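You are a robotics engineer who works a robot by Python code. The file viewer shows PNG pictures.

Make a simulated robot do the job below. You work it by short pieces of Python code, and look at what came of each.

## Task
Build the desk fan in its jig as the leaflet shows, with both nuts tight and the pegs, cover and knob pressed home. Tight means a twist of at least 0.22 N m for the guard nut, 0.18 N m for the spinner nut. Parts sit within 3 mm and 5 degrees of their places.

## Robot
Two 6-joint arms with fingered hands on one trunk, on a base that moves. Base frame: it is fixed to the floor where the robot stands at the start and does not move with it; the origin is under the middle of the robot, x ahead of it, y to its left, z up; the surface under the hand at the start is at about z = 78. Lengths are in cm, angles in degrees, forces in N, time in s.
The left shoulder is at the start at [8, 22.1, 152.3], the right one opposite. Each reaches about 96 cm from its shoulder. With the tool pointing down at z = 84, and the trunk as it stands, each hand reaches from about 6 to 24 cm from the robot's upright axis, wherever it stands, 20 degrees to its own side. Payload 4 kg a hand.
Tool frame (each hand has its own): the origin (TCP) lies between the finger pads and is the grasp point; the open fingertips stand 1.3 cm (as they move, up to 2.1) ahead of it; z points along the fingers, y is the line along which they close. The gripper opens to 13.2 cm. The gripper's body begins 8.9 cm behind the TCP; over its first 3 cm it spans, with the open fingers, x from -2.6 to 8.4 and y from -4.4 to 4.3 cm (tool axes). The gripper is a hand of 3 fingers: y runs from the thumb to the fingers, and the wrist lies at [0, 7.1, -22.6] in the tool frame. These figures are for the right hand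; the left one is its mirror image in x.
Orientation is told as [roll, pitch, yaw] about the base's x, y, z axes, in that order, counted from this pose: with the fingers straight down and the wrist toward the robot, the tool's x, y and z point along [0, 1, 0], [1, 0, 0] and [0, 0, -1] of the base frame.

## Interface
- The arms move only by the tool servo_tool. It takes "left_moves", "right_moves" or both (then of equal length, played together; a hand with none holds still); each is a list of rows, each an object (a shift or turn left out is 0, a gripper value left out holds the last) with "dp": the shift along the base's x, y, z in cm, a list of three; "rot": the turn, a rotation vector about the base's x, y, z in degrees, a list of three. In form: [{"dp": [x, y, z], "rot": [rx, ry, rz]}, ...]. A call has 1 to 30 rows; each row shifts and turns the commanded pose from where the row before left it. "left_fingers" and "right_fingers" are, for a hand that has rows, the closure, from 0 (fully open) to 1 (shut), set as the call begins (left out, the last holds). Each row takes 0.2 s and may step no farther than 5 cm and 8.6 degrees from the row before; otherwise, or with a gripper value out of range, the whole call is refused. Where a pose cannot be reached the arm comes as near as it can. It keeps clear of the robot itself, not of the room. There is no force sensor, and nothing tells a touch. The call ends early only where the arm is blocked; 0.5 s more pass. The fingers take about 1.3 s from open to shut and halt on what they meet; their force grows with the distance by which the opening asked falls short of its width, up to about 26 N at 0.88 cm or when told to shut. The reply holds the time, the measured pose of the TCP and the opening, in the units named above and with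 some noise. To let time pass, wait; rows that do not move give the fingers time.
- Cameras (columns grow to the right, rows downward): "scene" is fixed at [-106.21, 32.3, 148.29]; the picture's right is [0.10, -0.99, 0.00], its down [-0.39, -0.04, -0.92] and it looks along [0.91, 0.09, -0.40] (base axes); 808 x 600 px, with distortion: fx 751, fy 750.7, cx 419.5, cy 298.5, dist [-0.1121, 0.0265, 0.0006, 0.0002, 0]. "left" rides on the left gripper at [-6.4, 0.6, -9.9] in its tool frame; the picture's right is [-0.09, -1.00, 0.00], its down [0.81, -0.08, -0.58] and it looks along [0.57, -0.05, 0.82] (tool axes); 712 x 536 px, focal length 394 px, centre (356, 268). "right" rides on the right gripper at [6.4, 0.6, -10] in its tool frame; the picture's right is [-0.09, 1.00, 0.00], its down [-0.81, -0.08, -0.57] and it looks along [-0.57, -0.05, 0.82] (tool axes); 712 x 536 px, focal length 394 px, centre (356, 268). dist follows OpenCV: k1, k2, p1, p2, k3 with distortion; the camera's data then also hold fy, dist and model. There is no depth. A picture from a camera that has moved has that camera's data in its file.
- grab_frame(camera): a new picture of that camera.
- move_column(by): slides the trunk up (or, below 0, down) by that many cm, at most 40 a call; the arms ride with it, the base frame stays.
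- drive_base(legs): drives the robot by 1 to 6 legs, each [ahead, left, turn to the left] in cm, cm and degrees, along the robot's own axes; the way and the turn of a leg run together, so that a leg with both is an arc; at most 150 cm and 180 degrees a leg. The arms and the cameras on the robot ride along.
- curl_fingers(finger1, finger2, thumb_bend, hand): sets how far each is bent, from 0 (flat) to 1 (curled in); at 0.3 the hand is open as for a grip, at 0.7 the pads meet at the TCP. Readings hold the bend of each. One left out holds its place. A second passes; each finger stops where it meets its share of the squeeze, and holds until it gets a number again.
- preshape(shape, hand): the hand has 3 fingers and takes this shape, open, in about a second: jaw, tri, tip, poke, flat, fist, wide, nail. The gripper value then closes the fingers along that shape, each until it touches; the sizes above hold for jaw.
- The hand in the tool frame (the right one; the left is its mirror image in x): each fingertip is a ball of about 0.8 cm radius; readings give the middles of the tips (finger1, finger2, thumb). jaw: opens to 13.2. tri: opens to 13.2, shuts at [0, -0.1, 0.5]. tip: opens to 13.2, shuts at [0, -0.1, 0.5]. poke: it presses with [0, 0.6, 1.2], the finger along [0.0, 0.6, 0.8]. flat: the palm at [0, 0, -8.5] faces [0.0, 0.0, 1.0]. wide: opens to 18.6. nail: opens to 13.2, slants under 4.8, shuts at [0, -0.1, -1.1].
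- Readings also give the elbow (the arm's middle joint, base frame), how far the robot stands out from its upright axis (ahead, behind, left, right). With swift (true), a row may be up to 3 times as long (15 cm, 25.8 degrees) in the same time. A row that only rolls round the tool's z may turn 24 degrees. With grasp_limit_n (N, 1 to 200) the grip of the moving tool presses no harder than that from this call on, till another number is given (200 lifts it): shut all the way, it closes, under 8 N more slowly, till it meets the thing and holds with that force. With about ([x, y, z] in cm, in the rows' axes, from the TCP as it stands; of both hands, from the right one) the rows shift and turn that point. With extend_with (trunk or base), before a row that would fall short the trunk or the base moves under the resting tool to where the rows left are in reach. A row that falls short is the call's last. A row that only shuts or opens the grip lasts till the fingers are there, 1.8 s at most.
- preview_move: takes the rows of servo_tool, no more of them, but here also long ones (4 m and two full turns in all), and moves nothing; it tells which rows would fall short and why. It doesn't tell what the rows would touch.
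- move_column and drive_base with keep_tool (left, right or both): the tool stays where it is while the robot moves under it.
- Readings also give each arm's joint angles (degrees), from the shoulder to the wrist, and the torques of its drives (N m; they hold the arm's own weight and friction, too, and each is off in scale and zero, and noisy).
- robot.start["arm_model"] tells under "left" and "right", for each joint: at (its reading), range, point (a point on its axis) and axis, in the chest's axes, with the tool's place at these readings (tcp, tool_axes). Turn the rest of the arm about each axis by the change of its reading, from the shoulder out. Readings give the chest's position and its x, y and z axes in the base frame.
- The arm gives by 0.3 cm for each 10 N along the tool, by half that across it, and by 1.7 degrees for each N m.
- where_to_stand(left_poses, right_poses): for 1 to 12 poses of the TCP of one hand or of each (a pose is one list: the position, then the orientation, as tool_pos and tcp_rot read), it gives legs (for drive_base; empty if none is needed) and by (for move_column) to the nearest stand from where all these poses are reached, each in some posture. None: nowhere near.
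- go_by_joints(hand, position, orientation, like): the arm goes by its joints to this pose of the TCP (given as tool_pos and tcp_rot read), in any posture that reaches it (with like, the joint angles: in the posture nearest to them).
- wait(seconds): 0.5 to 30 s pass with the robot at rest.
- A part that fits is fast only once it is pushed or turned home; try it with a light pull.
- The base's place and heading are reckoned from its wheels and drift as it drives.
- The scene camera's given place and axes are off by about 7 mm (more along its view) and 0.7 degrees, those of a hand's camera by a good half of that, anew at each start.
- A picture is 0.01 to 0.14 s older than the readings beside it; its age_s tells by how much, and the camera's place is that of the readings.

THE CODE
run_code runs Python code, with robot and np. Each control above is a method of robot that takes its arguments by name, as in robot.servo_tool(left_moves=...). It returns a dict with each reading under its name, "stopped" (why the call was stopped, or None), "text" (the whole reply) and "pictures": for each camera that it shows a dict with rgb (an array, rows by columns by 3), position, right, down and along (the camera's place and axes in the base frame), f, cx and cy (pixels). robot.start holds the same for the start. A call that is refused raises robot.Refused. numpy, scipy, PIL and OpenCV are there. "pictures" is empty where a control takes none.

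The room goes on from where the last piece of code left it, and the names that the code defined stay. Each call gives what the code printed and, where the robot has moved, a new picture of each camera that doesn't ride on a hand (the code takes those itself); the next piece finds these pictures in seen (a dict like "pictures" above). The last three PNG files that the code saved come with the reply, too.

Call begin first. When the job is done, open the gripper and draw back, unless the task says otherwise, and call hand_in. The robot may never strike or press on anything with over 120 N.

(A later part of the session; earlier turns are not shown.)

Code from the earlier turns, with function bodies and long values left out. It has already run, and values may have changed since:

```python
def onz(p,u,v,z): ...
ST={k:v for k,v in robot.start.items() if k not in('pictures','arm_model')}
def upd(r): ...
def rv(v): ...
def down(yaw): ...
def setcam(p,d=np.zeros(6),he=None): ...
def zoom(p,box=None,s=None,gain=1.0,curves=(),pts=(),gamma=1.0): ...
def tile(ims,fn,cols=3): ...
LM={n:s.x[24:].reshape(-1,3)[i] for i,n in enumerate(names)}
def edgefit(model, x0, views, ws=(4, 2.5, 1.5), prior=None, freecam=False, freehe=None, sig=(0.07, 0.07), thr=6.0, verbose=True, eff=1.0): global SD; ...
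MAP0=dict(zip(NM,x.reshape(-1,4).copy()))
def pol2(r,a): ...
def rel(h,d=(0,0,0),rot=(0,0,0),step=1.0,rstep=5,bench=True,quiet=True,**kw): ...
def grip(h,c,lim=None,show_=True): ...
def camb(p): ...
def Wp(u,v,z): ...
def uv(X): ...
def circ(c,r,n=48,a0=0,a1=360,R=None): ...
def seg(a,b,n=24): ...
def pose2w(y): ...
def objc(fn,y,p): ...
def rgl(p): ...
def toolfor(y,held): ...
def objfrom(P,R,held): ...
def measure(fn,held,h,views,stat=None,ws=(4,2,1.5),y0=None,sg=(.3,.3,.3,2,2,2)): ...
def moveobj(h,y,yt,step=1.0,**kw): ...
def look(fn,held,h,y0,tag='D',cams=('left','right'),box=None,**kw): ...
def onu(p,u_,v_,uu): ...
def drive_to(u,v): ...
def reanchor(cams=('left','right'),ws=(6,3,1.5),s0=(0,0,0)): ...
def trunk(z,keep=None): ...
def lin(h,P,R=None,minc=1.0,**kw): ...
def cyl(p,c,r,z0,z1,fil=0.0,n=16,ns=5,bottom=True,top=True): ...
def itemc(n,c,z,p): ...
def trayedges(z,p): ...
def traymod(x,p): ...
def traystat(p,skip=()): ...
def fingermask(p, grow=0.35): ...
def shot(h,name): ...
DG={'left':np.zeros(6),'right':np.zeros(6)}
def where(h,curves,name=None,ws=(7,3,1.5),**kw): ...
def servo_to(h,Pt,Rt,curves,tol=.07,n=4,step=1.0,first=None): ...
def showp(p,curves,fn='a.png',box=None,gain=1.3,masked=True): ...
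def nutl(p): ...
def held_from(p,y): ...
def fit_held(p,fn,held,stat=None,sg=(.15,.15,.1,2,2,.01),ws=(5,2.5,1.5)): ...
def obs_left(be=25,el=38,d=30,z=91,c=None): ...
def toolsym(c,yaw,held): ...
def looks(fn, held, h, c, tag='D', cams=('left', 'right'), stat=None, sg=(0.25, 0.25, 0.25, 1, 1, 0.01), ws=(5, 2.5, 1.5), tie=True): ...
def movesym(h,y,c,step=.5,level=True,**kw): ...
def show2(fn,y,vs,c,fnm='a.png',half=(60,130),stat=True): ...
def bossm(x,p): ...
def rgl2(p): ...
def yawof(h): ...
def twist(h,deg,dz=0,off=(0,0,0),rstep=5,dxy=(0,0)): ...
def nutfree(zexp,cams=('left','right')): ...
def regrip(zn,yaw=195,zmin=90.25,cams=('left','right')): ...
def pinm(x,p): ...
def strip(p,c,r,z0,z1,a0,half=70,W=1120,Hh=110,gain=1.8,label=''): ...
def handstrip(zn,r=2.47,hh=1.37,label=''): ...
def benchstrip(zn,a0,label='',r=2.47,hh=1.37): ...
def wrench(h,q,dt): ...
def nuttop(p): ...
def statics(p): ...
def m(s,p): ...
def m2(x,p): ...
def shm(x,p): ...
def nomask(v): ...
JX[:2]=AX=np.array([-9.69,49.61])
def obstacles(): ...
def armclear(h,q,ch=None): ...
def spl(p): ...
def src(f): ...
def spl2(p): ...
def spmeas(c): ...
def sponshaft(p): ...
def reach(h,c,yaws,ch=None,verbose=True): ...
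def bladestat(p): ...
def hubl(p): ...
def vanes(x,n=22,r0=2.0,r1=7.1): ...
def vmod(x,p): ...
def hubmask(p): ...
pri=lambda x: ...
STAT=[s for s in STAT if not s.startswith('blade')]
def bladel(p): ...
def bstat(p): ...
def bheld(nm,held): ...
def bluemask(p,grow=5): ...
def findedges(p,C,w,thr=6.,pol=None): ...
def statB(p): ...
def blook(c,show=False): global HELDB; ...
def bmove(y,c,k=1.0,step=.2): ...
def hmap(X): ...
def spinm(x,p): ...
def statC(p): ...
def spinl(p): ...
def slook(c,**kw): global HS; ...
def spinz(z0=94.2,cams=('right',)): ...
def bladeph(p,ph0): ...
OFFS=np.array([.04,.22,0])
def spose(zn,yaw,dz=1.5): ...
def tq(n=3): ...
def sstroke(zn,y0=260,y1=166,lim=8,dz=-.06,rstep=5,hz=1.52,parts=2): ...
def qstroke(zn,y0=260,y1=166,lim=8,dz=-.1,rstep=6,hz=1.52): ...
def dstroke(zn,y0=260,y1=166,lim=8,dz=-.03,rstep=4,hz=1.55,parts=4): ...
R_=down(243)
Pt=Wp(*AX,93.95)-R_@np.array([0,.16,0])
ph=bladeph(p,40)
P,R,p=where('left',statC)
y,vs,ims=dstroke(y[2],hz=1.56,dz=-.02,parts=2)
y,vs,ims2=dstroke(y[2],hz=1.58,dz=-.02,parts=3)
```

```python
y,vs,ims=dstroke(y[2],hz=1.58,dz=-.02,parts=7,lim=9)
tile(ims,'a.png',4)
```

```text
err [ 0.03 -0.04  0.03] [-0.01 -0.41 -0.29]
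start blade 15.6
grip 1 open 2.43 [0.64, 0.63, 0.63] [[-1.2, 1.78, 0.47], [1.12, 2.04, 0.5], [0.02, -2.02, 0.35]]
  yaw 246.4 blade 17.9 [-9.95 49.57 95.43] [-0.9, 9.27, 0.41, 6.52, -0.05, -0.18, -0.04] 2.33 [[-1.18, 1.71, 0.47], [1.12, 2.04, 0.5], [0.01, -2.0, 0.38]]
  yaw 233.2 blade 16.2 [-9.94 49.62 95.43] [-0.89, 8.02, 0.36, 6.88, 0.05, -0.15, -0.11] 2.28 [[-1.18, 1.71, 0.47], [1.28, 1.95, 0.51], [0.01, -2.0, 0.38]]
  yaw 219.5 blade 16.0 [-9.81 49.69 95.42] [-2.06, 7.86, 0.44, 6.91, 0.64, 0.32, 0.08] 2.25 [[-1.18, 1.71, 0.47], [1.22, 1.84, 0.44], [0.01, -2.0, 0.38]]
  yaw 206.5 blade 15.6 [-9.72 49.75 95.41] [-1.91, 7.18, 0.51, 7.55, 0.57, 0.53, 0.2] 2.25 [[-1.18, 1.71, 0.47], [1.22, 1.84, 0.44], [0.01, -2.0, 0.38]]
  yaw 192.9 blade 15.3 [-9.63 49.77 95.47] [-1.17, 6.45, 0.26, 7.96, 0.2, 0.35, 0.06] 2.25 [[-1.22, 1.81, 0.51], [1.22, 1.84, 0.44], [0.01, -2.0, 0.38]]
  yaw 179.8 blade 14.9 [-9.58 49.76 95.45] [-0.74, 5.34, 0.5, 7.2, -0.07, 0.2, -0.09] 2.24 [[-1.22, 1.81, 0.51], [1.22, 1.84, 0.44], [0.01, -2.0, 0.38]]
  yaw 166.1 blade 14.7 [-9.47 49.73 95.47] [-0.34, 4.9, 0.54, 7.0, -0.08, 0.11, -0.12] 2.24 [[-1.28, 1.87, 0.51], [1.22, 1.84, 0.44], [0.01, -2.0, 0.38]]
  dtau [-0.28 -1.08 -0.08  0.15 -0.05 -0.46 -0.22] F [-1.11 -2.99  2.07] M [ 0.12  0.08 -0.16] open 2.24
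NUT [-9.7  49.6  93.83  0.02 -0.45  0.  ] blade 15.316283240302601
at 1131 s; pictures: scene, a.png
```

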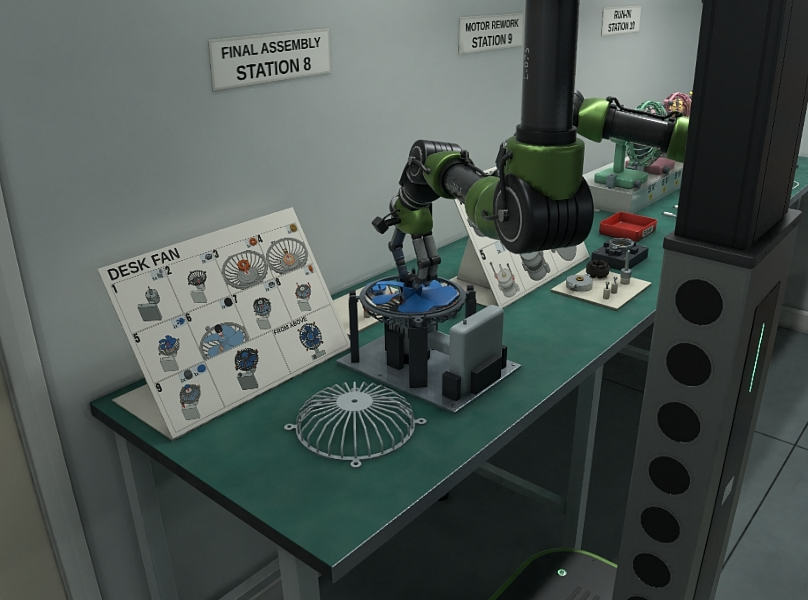

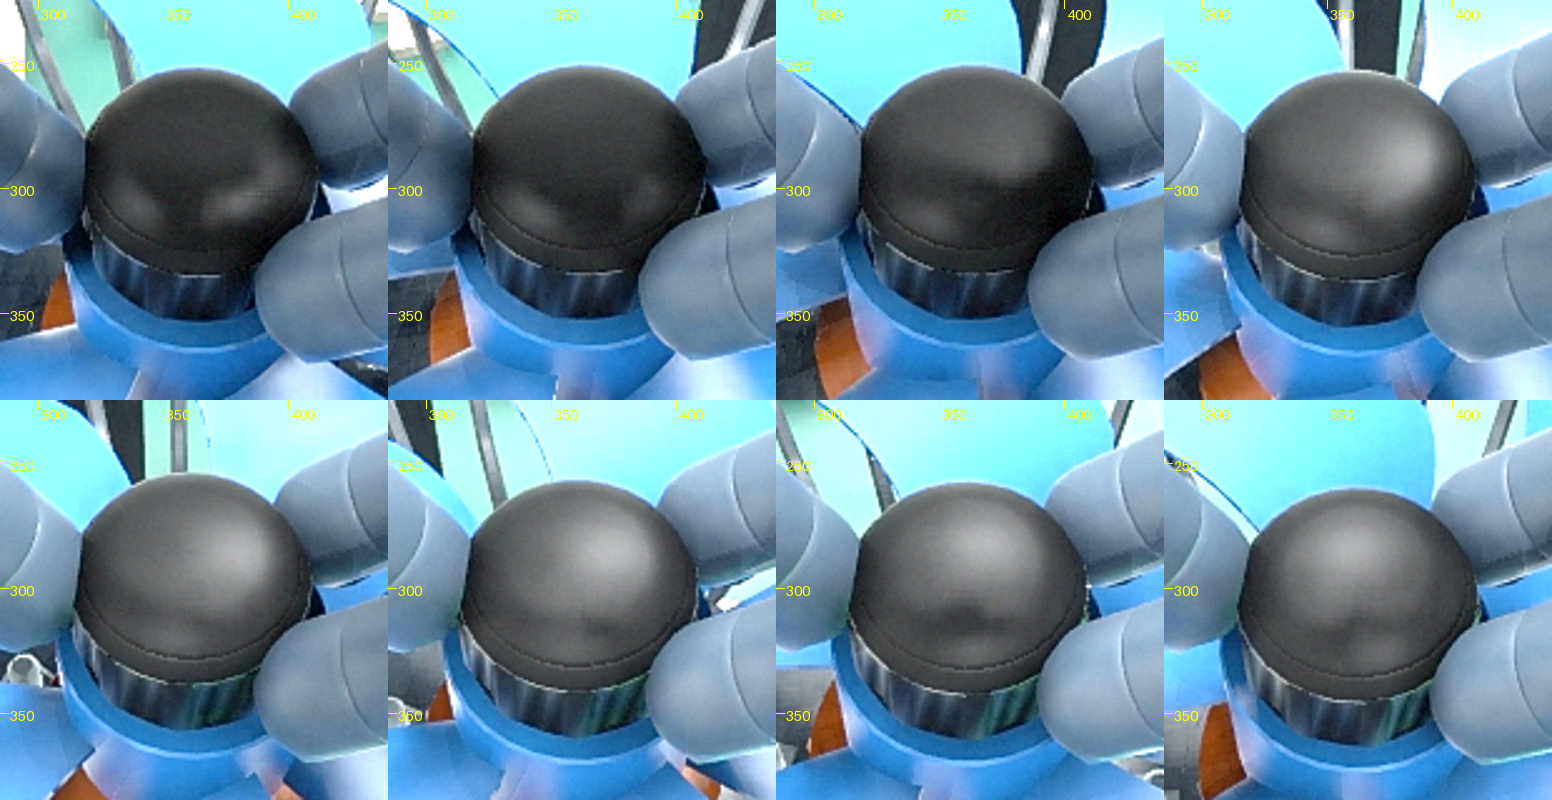

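```python
def tstroke(y0,n,dy,lim,tz=95.27,close=True):
    d=y0+6-yawof('left')
    twist('left',d,off=OFFS,rstep=8)
    twist('left',-6,off=OFFS,rstep=3)
    R=down(y0);P,R,p=servo_to('left',Wp(*AX,tz)-R@OFFS,R,statC,tol=.08,n=3,step=.4)
    if close: grip('left',1,lim)
    out=[];ims=[]
    for k in range(n):
        twist('left',dy,off=OFFS,rstep=3)
        t=(np.array(ST['left_joint torques'])+tq(1))/2
        out.append((yawof('left'),t,ST['left_joint angles']))
        if close:
            P,R,p=where('left',statC);ims.append(zoom(p,(285,225,440,385),2.5,gain=3,gamma=.75))
            F,M=wrench('left',out[-1][2],t-BASE[k][1])
            print('  yaw %.1f blade %.1f'%(yawof('left'),bladeph(p,18)),uv(P),'F',F,'M',M,ST['left_opening'])
    return out,ims
BASE,_=tstroke(240,6,-8,0,close=False)
out,ims=tstroke(240,6,-8,17)
t1=tq(3);q=ST['left_joint angles'];print(ST['left_fingertips'])
grip('left',1-4.0/13.2,17,False)
t2=tq(3);print(wrench('left',q,t1-t2))
y,vs=spinz(93.83,('left','right'));print('NUT',y,'blade',bladeph(vs[1],20))
tile(ims,'a.png',4)
```

```text
err [ 0.07 -0.1   0.26] [-0.15 -0.19 -0.02]
 err [-0.05  0.03  0.07] [-0.15 -0.17 -0.04]
 err [ 0.05  0.07 -0.08] [0.07 0.15 0.  ]
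 err [ 0.01  0.07 -0.07] [ 0.13  0.   -0.42]
 err [-0.03  0.08 -0.02] [ 0.08 -0.04  0.02]
 err [-0.01 -0.11  0.03] [ 0.13 -0.02  0.03]
grip 1 open 2.17 [0.64, 0.63, 0.63] [[-1.24, 1.71, 0.5], [1.23, 1.97, 0.46], [0.06, -1.9, 0.36]]
  yaw 232.9 blade 14.5 [-9.92 49.56 95.27] F [2.23 3.33 1.16] M [ 0.01  0.03 -0.29] 2.09
  yaw 224.7 blade 14.2 [-10.01  49.5   95.28] F [6.12 3.74 0.93] M [-0.13  0.35 -0.23] 2.03
  yaw 216.9 blade 14.0 [-10.06  49.5   95.28] F [ 7.02 -0.31  1.62] M [ 0.28  0.17 -0.36] 2.01
  yaw 208.8 blade 14.2 [-9.91 49.61 95.3 ] F [ 3.11 -0.95  1.24] M [-0.08  0.03 -0.29] 2.01
  yaw 200.8 blade 14.1 [-9.87 49.66 95.3 ] F [ 5.61 -0.2  -0.6 ] M [ 0.23  0.08 -0.33] 2.02
  yaw 193.0 blade 14.0 [-9.98 49.66 95.27] F [ 5.29  0.4  -0.7 ] M [ 0.01 -0.09 -0.37] 1.98
[[-1.26, 1.27, 0.47], [1.27, 1.9, 0.43], [0.06, -1.9, 0.36]]
(array([ 6.52,  0.04, -0.99]), array([ 0.11,  0.22, -0.26]))
NUT [-9.7  49.59 93.81 -0.03 -0.75  0.  ] blade 14.782856630833376
at 1172 s; pictures: scene, a.png
```

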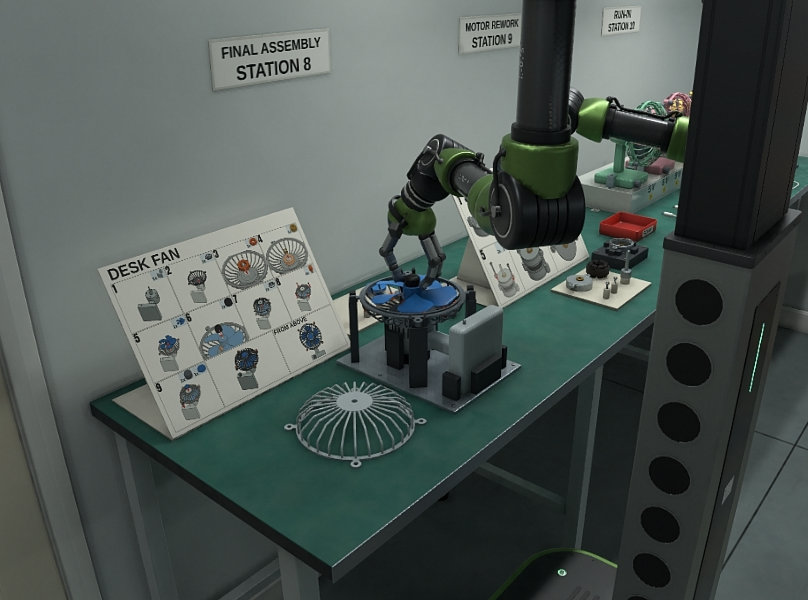

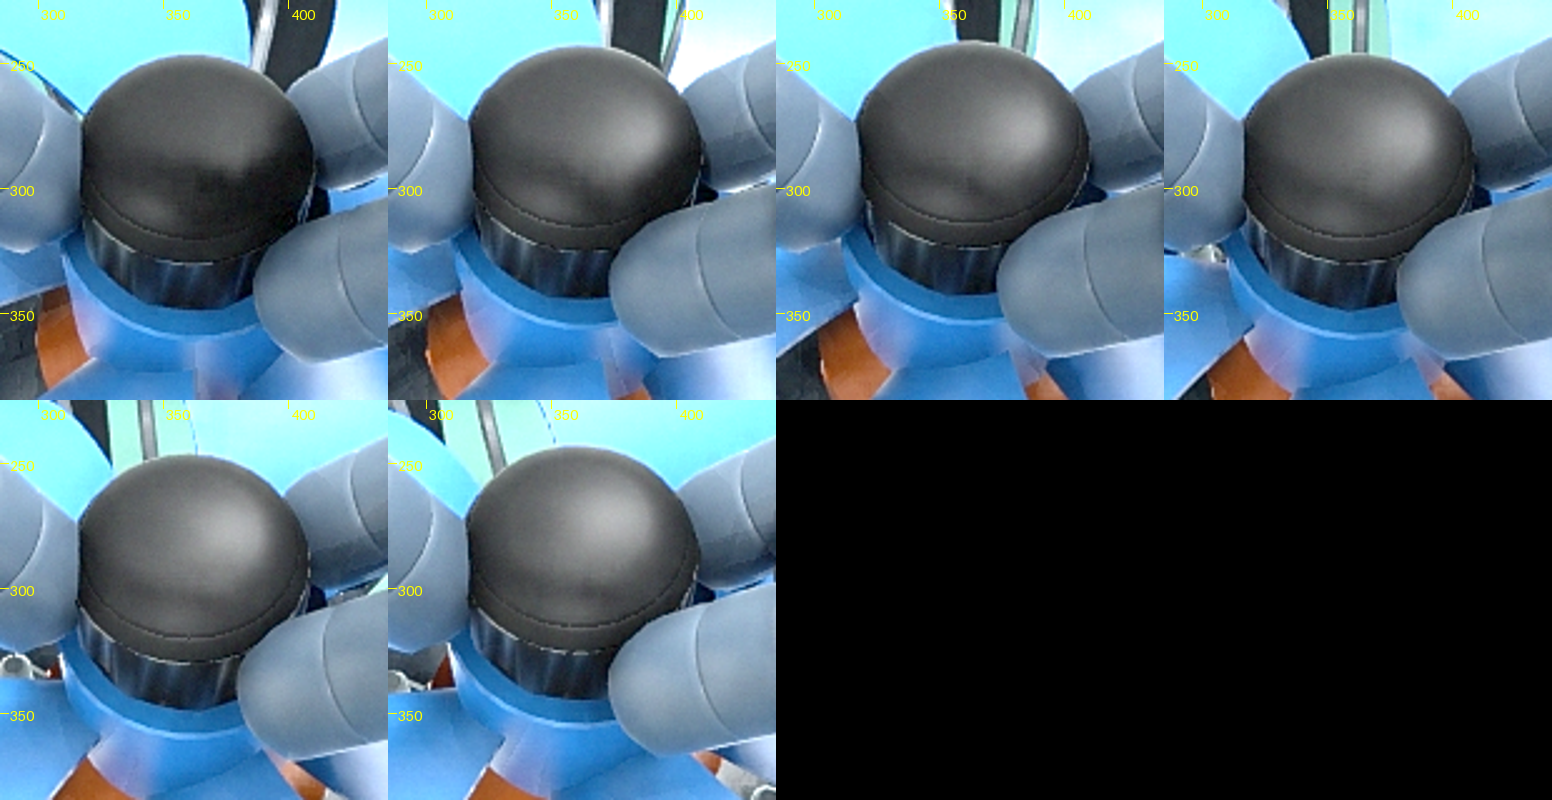

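```python
rel('left',(0,0,8),step=1.5)
JIGTOP=95.8
FG=np.array([-33.35,42.2])
for z in (81,88):
    print(z);reach('left',[*FG,z],range(120,330,15),158)
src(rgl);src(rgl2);print(LM.keys(),MAP0)
```

```text
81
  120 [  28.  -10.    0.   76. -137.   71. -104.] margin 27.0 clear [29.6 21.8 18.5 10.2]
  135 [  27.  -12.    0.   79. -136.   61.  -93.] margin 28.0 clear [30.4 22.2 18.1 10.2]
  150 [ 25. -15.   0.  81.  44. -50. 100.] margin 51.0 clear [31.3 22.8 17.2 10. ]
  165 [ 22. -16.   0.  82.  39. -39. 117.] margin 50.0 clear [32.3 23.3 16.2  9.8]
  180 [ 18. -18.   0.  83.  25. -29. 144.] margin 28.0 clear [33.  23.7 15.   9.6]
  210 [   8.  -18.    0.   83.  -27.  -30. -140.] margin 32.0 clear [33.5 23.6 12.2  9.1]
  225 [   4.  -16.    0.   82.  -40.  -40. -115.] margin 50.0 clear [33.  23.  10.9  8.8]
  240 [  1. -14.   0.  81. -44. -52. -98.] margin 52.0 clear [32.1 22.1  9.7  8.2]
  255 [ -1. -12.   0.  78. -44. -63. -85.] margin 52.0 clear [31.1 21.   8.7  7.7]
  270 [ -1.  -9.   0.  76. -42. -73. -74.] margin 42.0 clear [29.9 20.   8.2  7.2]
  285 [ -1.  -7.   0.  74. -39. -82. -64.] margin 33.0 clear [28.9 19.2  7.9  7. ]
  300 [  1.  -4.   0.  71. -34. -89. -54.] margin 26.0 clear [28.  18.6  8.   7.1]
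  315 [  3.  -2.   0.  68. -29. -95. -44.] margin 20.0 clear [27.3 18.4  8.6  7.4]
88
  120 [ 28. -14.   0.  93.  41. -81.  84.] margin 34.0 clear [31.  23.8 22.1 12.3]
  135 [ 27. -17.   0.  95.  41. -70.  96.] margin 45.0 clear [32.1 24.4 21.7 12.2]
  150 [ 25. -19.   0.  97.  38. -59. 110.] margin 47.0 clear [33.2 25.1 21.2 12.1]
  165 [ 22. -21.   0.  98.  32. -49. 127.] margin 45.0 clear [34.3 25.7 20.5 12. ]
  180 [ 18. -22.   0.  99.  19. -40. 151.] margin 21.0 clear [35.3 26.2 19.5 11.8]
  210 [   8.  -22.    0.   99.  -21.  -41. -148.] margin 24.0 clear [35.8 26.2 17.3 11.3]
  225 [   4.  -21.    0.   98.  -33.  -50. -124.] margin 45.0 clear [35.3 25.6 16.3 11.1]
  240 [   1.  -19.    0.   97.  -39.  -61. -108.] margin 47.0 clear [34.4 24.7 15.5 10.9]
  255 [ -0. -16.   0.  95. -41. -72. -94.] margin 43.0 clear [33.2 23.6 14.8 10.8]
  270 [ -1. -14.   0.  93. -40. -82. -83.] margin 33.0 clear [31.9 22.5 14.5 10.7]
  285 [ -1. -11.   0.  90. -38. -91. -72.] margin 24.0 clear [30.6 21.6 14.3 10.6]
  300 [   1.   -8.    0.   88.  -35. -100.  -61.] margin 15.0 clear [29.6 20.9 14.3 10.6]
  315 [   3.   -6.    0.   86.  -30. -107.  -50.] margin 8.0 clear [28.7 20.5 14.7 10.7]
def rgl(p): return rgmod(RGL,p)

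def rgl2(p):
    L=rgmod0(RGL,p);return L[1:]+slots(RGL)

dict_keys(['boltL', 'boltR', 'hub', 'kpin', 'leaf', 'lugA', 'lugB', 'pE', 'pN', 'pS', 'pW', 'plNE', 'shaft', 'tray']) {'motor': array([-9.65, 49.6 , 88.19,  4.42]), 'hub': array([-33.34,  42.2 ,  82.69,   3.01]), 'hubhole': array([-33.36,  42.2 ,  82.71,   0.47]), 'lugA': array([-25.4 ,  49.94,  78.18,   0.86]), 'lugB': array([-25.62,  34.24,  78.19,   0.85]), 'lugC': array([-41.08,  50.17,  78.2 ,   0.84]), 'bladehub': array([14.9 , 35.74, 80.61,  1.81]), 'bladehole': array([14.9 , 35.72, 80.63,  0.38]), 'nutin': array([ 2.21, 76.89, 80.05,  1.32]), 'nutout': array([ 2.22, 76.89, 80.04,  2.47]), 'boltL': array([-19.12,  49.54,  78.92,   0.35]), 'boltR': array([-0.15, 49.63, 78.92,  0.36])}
at 1174 s; pictures: scene
```

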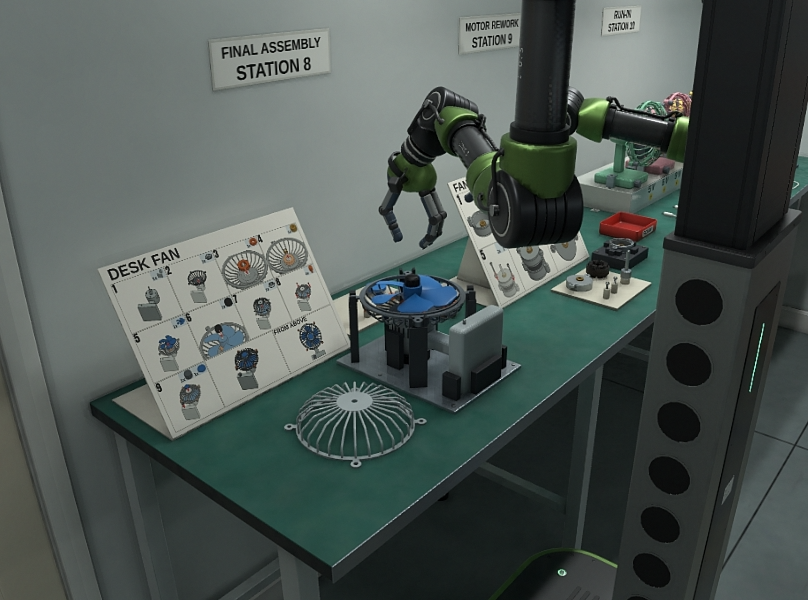

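```python
lin('left',Wp(*AX,104),down(225),step=2)
upd(robot.preshape(shape='wide',hand='left'));print(ST['left_fingertips'],ST['left_bend'],ST['left_opening'])
lin('left',Wp(*FG,104),down(240),step=3)
FV=[]
for yaw,z,off in[(240,93,(0,0)),(225,88,(-3,-3)),(290,88,(1,-4)),(262,85.5,(0,-1))]:
    lin('left',Wp(FG[0]+off[0],FG[1]+off[1],z),down(yaw),step=2.5)
    p=shot('left','F%d'%len(FV));FV.append(p)
tile([zoom(p,None,1.08,gain=1.2) for p in FV],'a.png',2)
```

```text
[[-1.16, 9.96, -1.08], [1.13, 9.91, -1.16], [0.01, -10.02, -1.2]] [0.04, 0.05, 0.28] 18.13
at 1188 s; pictures: scene, a.png
```

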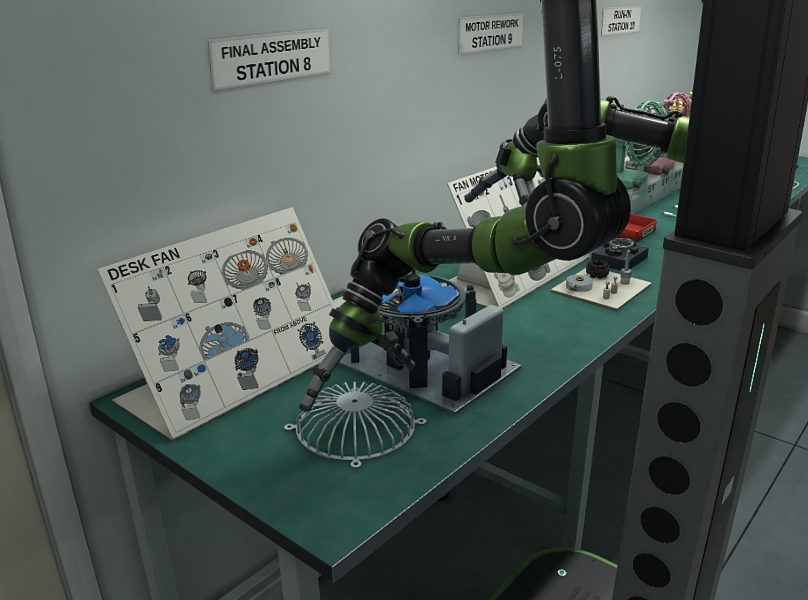

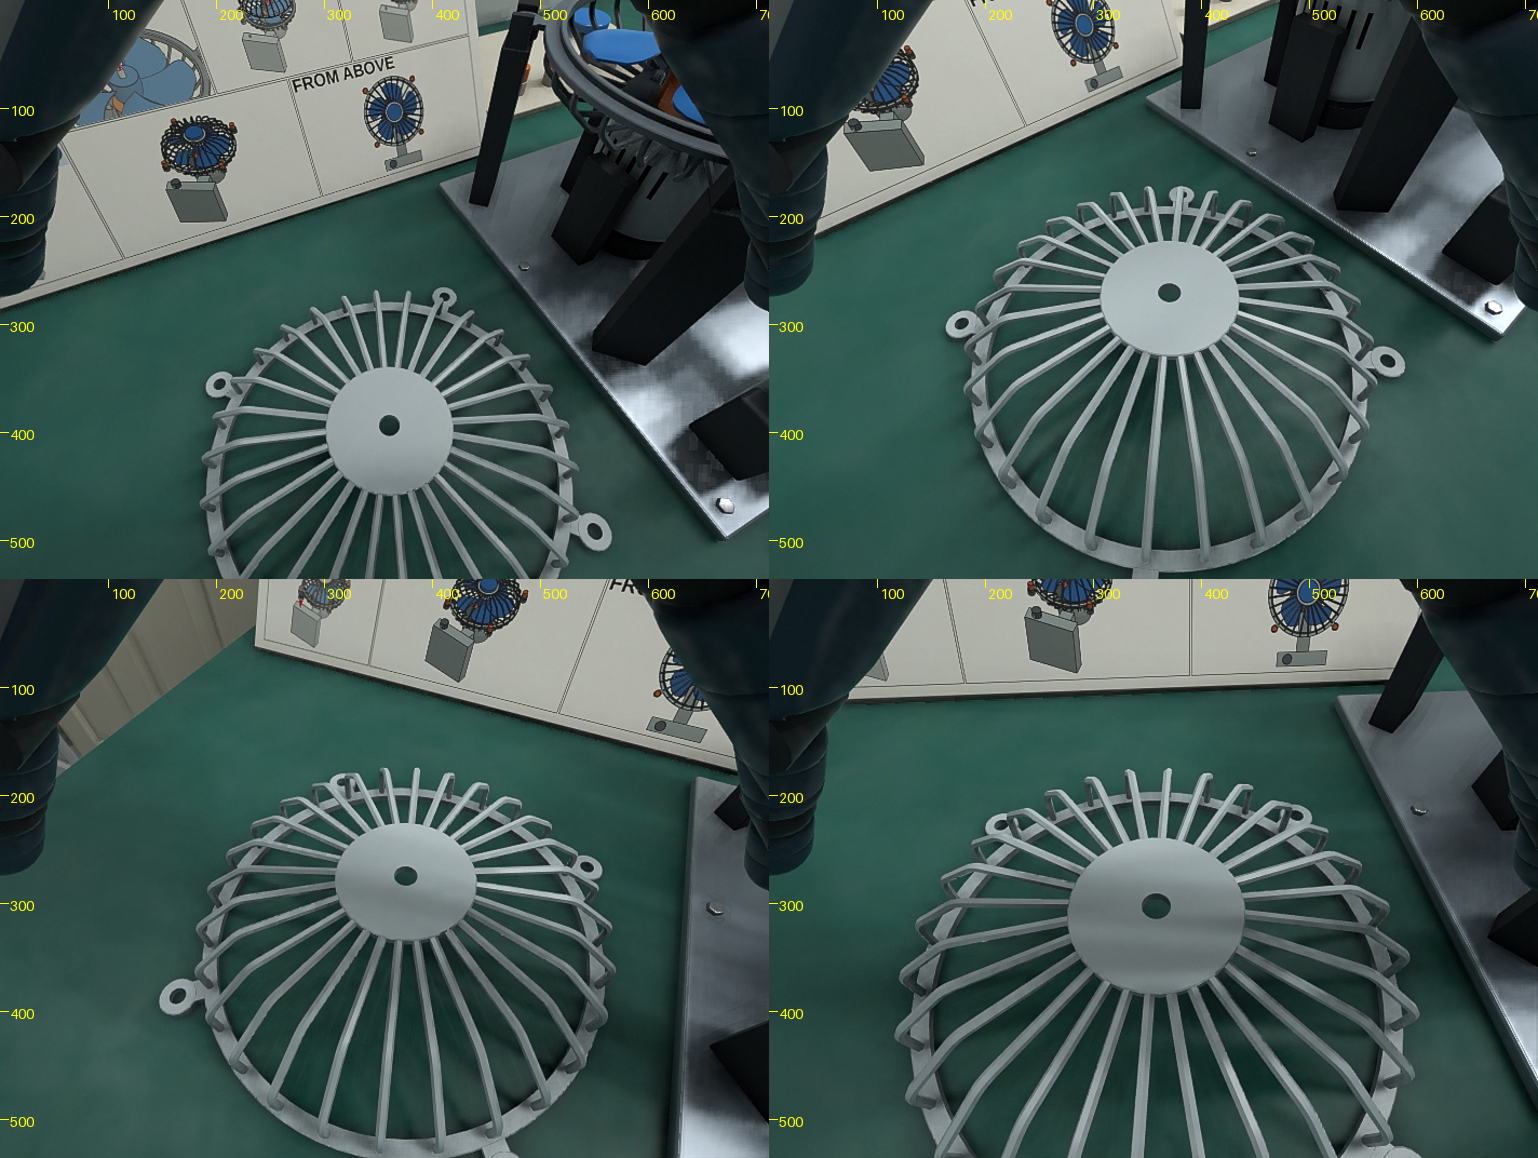

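```python
def fgbase(x,p):
    cu,cv,ang,zh,rh,rhh,Rl,rl,rlh,zl,ri,ro,zr=x;c=np.array([cu,cv,0.]);Z=np.array([0,0,1.])
    L=[circ(c+zh*Z,rh,56),circ(c+zh*Z,rhh,16)]
    for k in range(4):
        a=ang+90*k;cl=c+pol2(Rl,a)+zl*Z
        L+=[circ(cl,rl,16,a-120,a+120),circ(cl,rlh,12)]
    L+=[circ(c+zr*Z,ri,112),circ(c+zr*Z,ro,112)]
    return L
x0=np.array([*FG,44.2,82.7,3.0,.47,11.08,.85,.33,78.2,9.15,9.9,78.2])
for p in FV: p['d']=np.zeros(6);setcam(p,p['d'])
xg=edgefit(lambda x,p:fgbase(x,p)[:10],x0,FV,ws=(8,4,2,1.5),freecam=True,sig=(.12,.12),prior=lambda x:(x-x0)/np.r_[.1,.1,3,.3,[.3]*9]);print(xg)
x1=xg.copy()
xg=edgefit(fgbase,xg,FV,ws=(3,2,1.5),freecam=True,sig=(.12,.12),prior=lambda x:(x-x1)/np.r_[.1,.1,3,.3,[.3]*9]);print(xg,[p['d'] for p in FV])
showp(FV[3],fgbase(xg,FV[3]),box=(100,150,620,536));
```

```text
n [155, 152, 153, 128] med [0.16 0.16 0.18 0.2 ]
[-33.19  42.18  44.32  82.66   3.02   0.49  11.09   0.83   0.36  78.21   9.15   9.9   78.2 ]
n [291, 353, 344, 265] med [0.12 0.16 0.15 0.17]
[-33.15  42.17  44.31  82.66   3.02   0.49  11.09   0.83   0.36  78.2    9.27   9.96  78.2 ] [array([-0.02,  0.04,  0.06,  0.01,  0.25, -0.01]), array([ 0.06, -0.03,  0.02,  0.11,  0.17,  0.02]), array([-0.03,  0.05, -0.08, -0.1 ,  0.21, -0.09]), array([-0.05, -0.02, -0.01, -0.13,  0.27,  0.08])]
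at 1188 s; pictures: a.png
```

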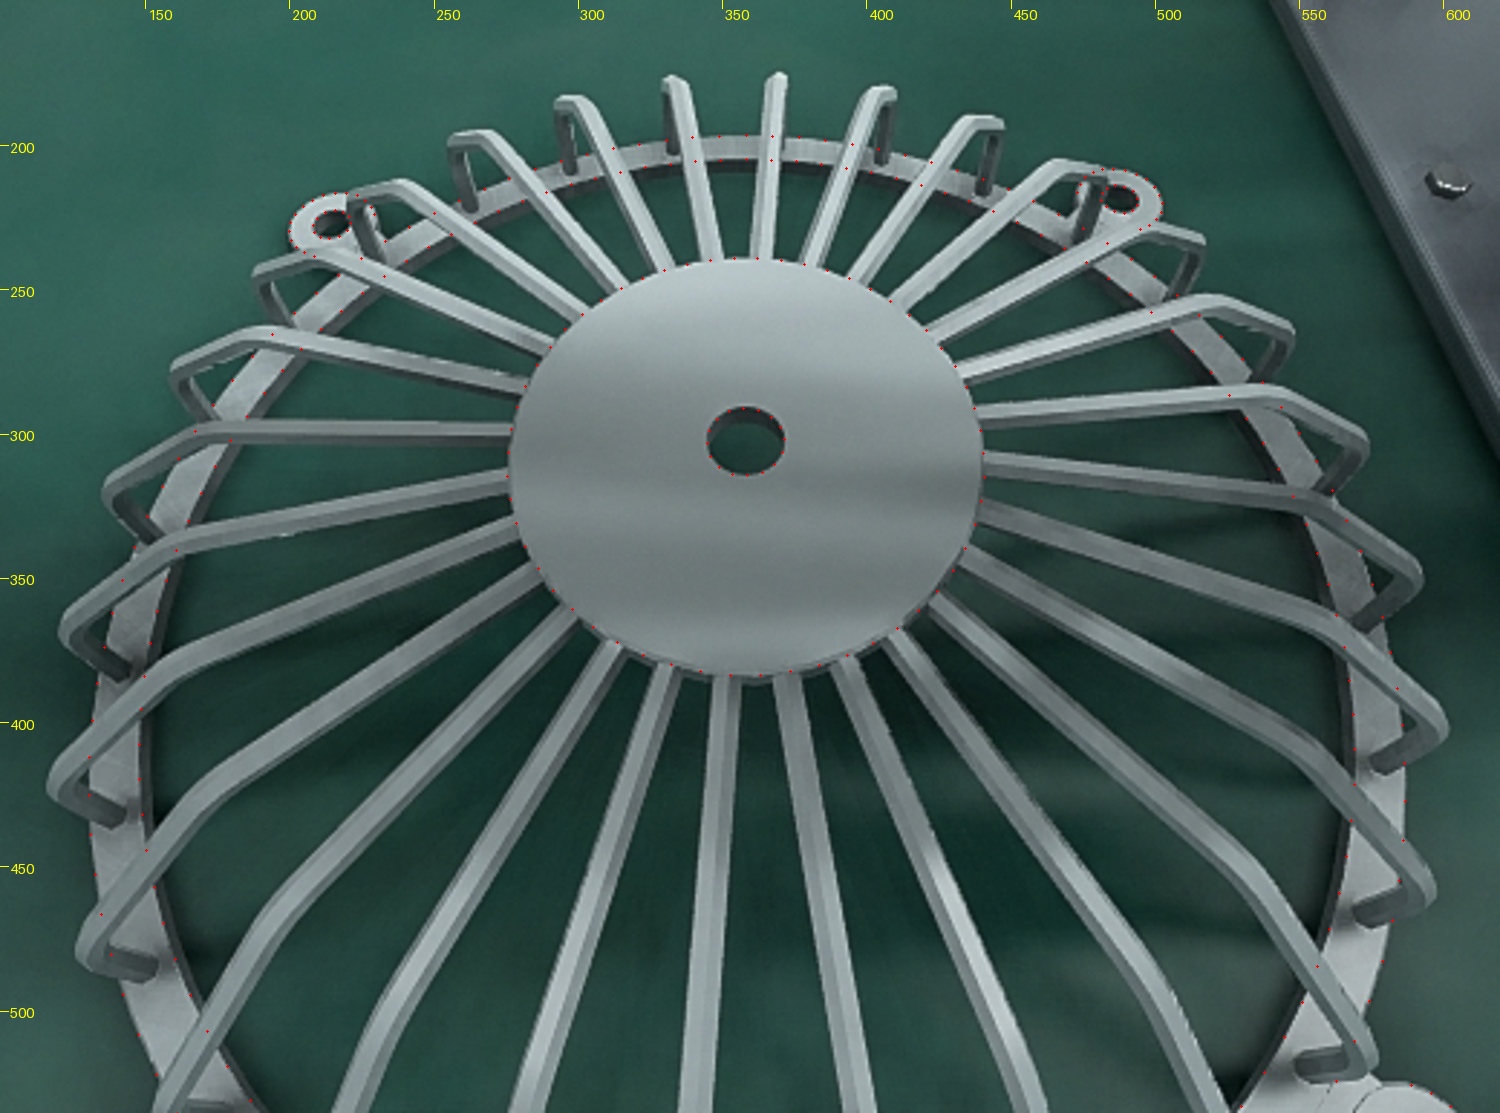

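```python
p=FV[3]
print([uv(onz(p,*q,z))[:2]-xg[:2] for q,z in[((480,288),82.5),((272,301),82.5),((590,408),78.2)]])
def spokes(x,p,c=None,ang0=0,ns=(5,3,2)):
    ph,z0,r1,z1,r2,z2,r3,rad=x;cam=camb(p);L=[]
    c=np.array([xg[0],xg[1],0.]) if c is None else c
    for k in range(28):
        a=ph+360/28*k;e=pol2(1,a);Z=np.array([0,0,1.])
        N=[c+e*3.0+Z*z0,c+e*r1+Z*z1,c+e*r2+Z*z2,c+e*r3+Z*(c[2]+ZR if c[2] else 78.2)]
        for (A_,B_),n in zip(zip(N,N[1:]),ns):
            if n==0: continue
            d=B_-A_;s=np.cross(d,A_-cam);s=s/np.linalg.norm(s)*rad
            for sg in(-1,1): L.append(seg(A_+.18*d+sg*s,B_-.18*d+sg*s,max(n,2)))
    return L
a0=uv(onz(p,480,288,82.5))[:2]-xg[:2];a0=np.degrees(np.arctan2(a0[1],a0[0]));print(a0,(a0-xg[2])%(360/28))
x0=np.array([a0,82.5,7.6,81.8,9.55,80.2,9.55,.13])
xsp=edgefit(spokes,x0,FV,ws=(5,3,2,1.5),prior=lambda x:(x-x0)/np.r_[2,.3,.6,.6,.3,.6,.3,.03]);print(xsp,(xsp[0]-xg[2])%(360/28))
showp(FV[3],spokes(xsp,FV[3]),box=(100,150,620,536));
```

```text
[array([4.68, 0.49]), array([-3.2 ,  0.33]), array([ 9.64, -3.06])]
5.918500905849341 0.17681488270710233
n [468, 535, 536, 488] med [0.22 0.23 0.24 0.23]
[ 5.74 82.49  7.26 82.05  9.6  80.06  9.63  0.17] 12.854539032786732
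at 1188 s; pictures: a.png
```

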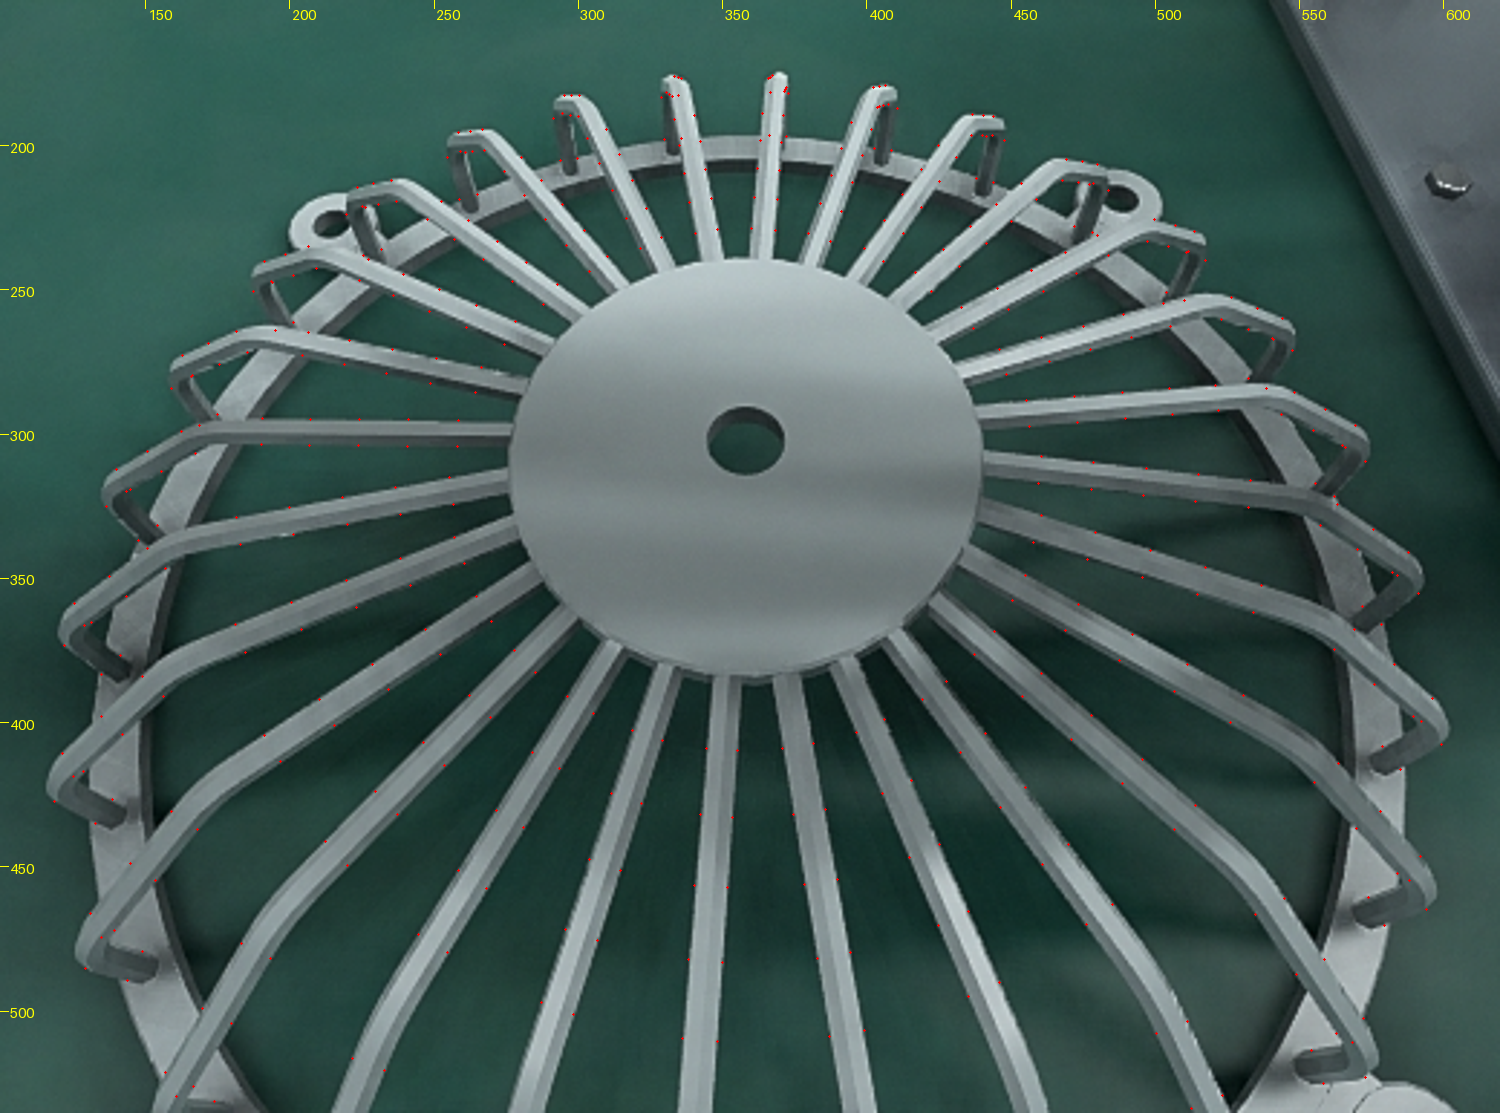

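```python
STAT=[s for s in STAT if s!='lugA']
ZB=77.9
XGL=np.r_[0,0,0,xg[3]-ZB,xg[4:9],xg[9]-ZB,xg[10:12],xg[12]-ZB]
SPL=[(3.0,xsp[1]-ZB),(xsp[2],xsp[3]-ZB),(xsp[4],xsp[5]-ZB),(xsp[6],.3)]
def fgspk(p,ks=range(28),ns=(4,3,0)):
    cam=camb(p);L=[]
    for k in ks:
        e=pol2(1,360/28*k);N=[e*r+[0,0,z] for r,z in SPL]
        for (A_,B_),n in zip(zip(N,N[1:]),ns):
            if n==0: continue
            d=B_-A_;s=np.cross(d,A_-cam);s=s/np.linalg.norm(s)*xsp[7]
            for sg in(-1,1): L.append(seg(A_+.2*d+sg*s,B_-.2*d+sg*s,n))
    return L
def fgl(p): return fgbase(XGL,p)+fgspk(p)
def fgl0(p): return fgbase(XGL,p)
YG=np.r_[xg[:2],ZB,0,0,xg[2]]
def gstat(p): return objc(fgl,YG,p)
thf=xg[2]+360/28*22;GYAW=thf+3.2-90
R_=down(GYAW);Pt=Wp(*(xg[:2]+pol2(.48,GYAW)[:2]+pol2(.2,GYAW+90)[:2]),ZB+2.05)
DG['left']=np.zeros(6)
lin('left',Pt+[0,0,3],R_,step=1.5)
P,R,p=servo_to('left',Pt+[0,0,1.5],R_,gstat)
P,R,p=servo_to('left',Pt,R_,gstat,first=(P,R,p),step=.5)
print(ST['left_fingertips']);showp(p,gstat(p));
```

```text
err [-0.01 -0.03  1.57] [-0.2  -0.32  0.02]
 err [-0.03 -0.04 -0.04] [-0.15  0.36  0.05]
 err [-0.03 -0.04  1.46] [-0.15  0.36  0.05]
 err [ 0.01 -0.01  0.05] [ 0.12 -0.04  0.02]
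[[-1.15, 10.18, -1.31], [1.2, 10.03, -1.24], [0.01, -10.14, -1.29]]
at 1193 s; pictures: scene, a.png
```

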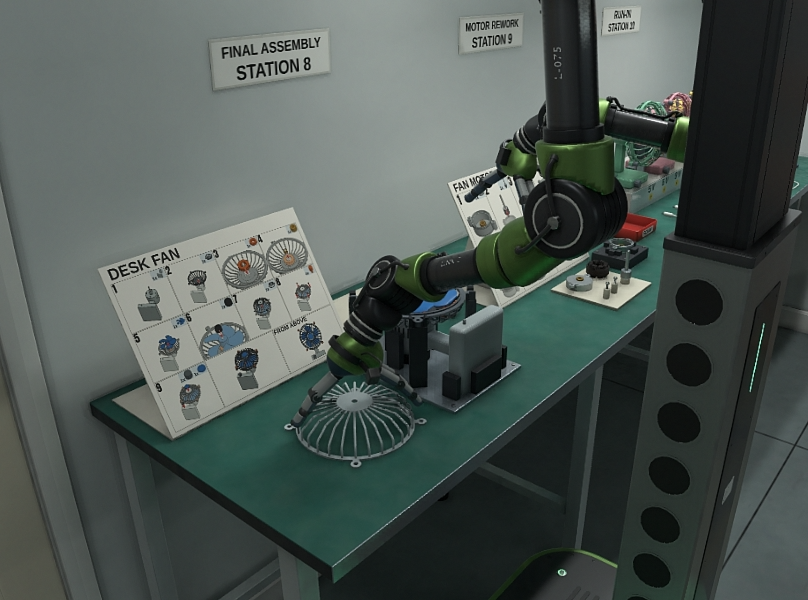

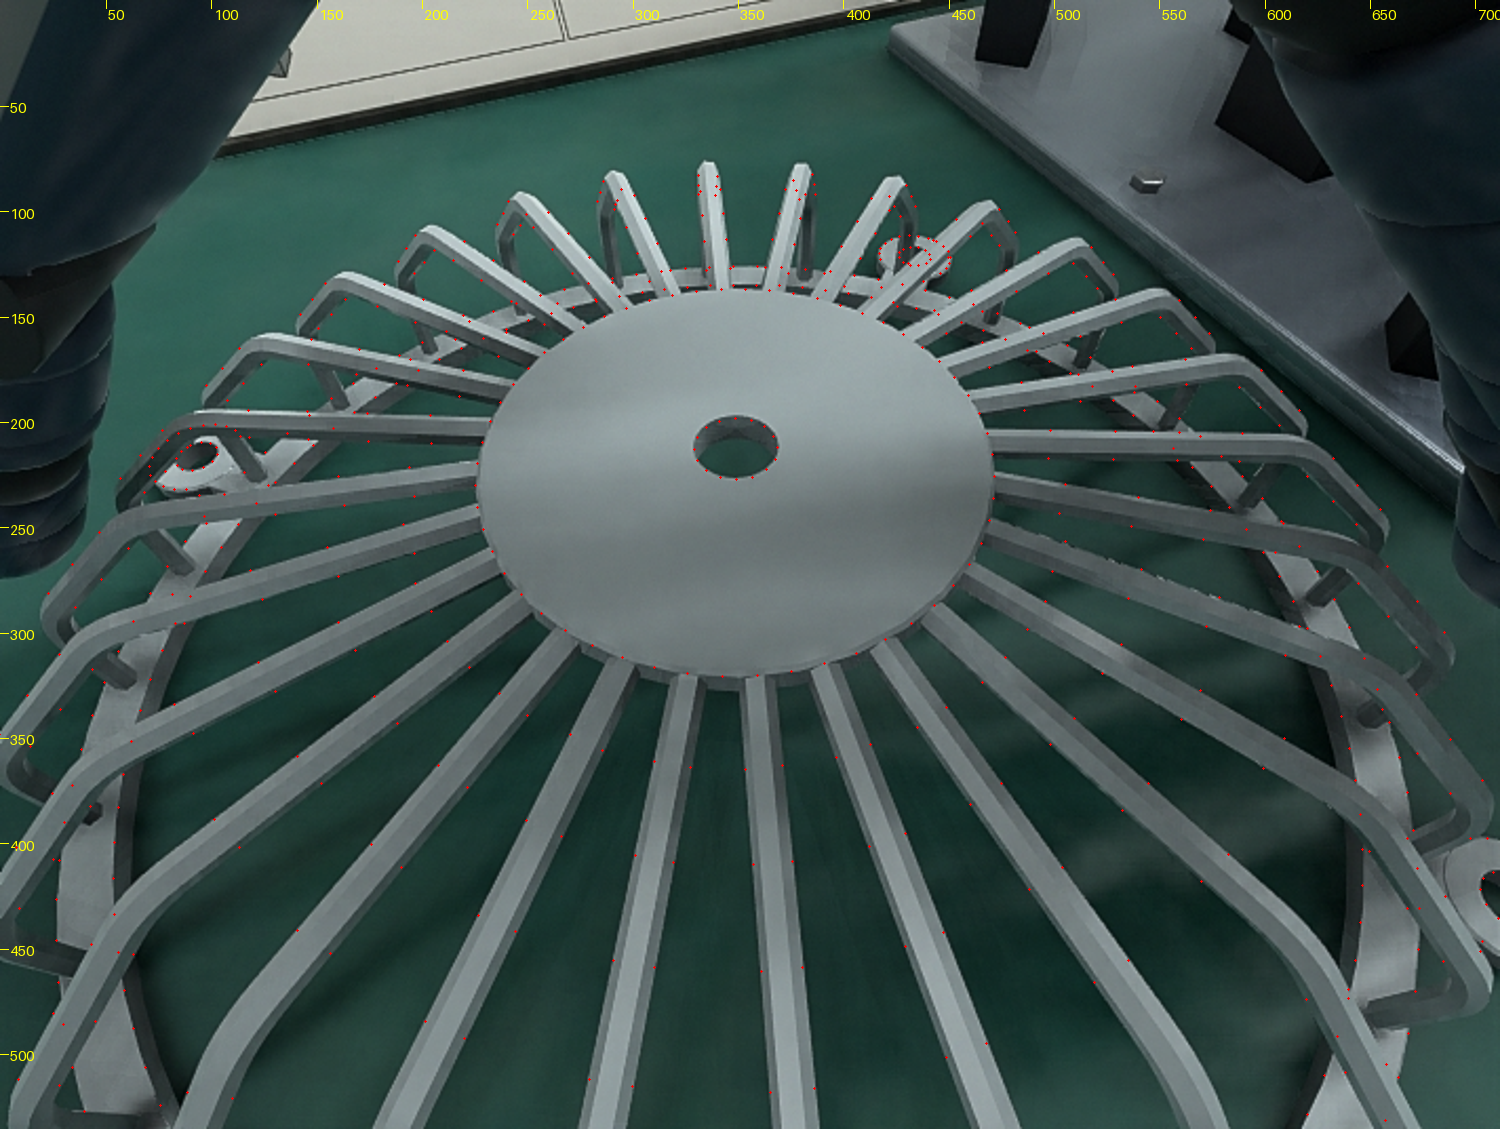

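```python
HG=held_from(p,YG);HG0=HG
def gheld(nm,held,ws=(7,4,2,1.5)):
    p=shot('left',nm);p['d']=np.zeros(6);setcam(p,p['d']);p['mask'][:]=True;p['mask'][:300,:110]=False;p['mask'][:300,620:]=False
    hd,y=fit_held(p,fgl,held,sg=(.4,.4,.4,3,3,3),ws=ws);print('lean',rv(y[3:])[:2,2]*57.3,ST['left_opening'],ST['left_fingertips']);return hd,y,p
grip('left',1,6)
HG,y,p=gheld('g0',HG);print(HG0[0])
showp(p,objc(fgl,y,p));
```

```text
grip 1 open 15.24 [0.18, 0.22, 0.31] [[-1.17, 8.78, -0.17], [1.26, 8.27, -0.03], [-0.06, -9.07, -0.49]]
n [513] med [0.32]
held [ 0.39 -0.29  2.18] axis [  0.19   0.47 -57.3 ] pose [-33.05  42.19  77.94   0.14  -0.15  44.67]
lean [-0.09 -0.18] 15.09 [[-1.18, 8.61, -0.05], [1.19, 8.29, 0.1], [0.01, -9.13, -0.6]]
[ 0.48 -0.21  2.1 ]
at 1195 s; pictures: scene, a.png
```

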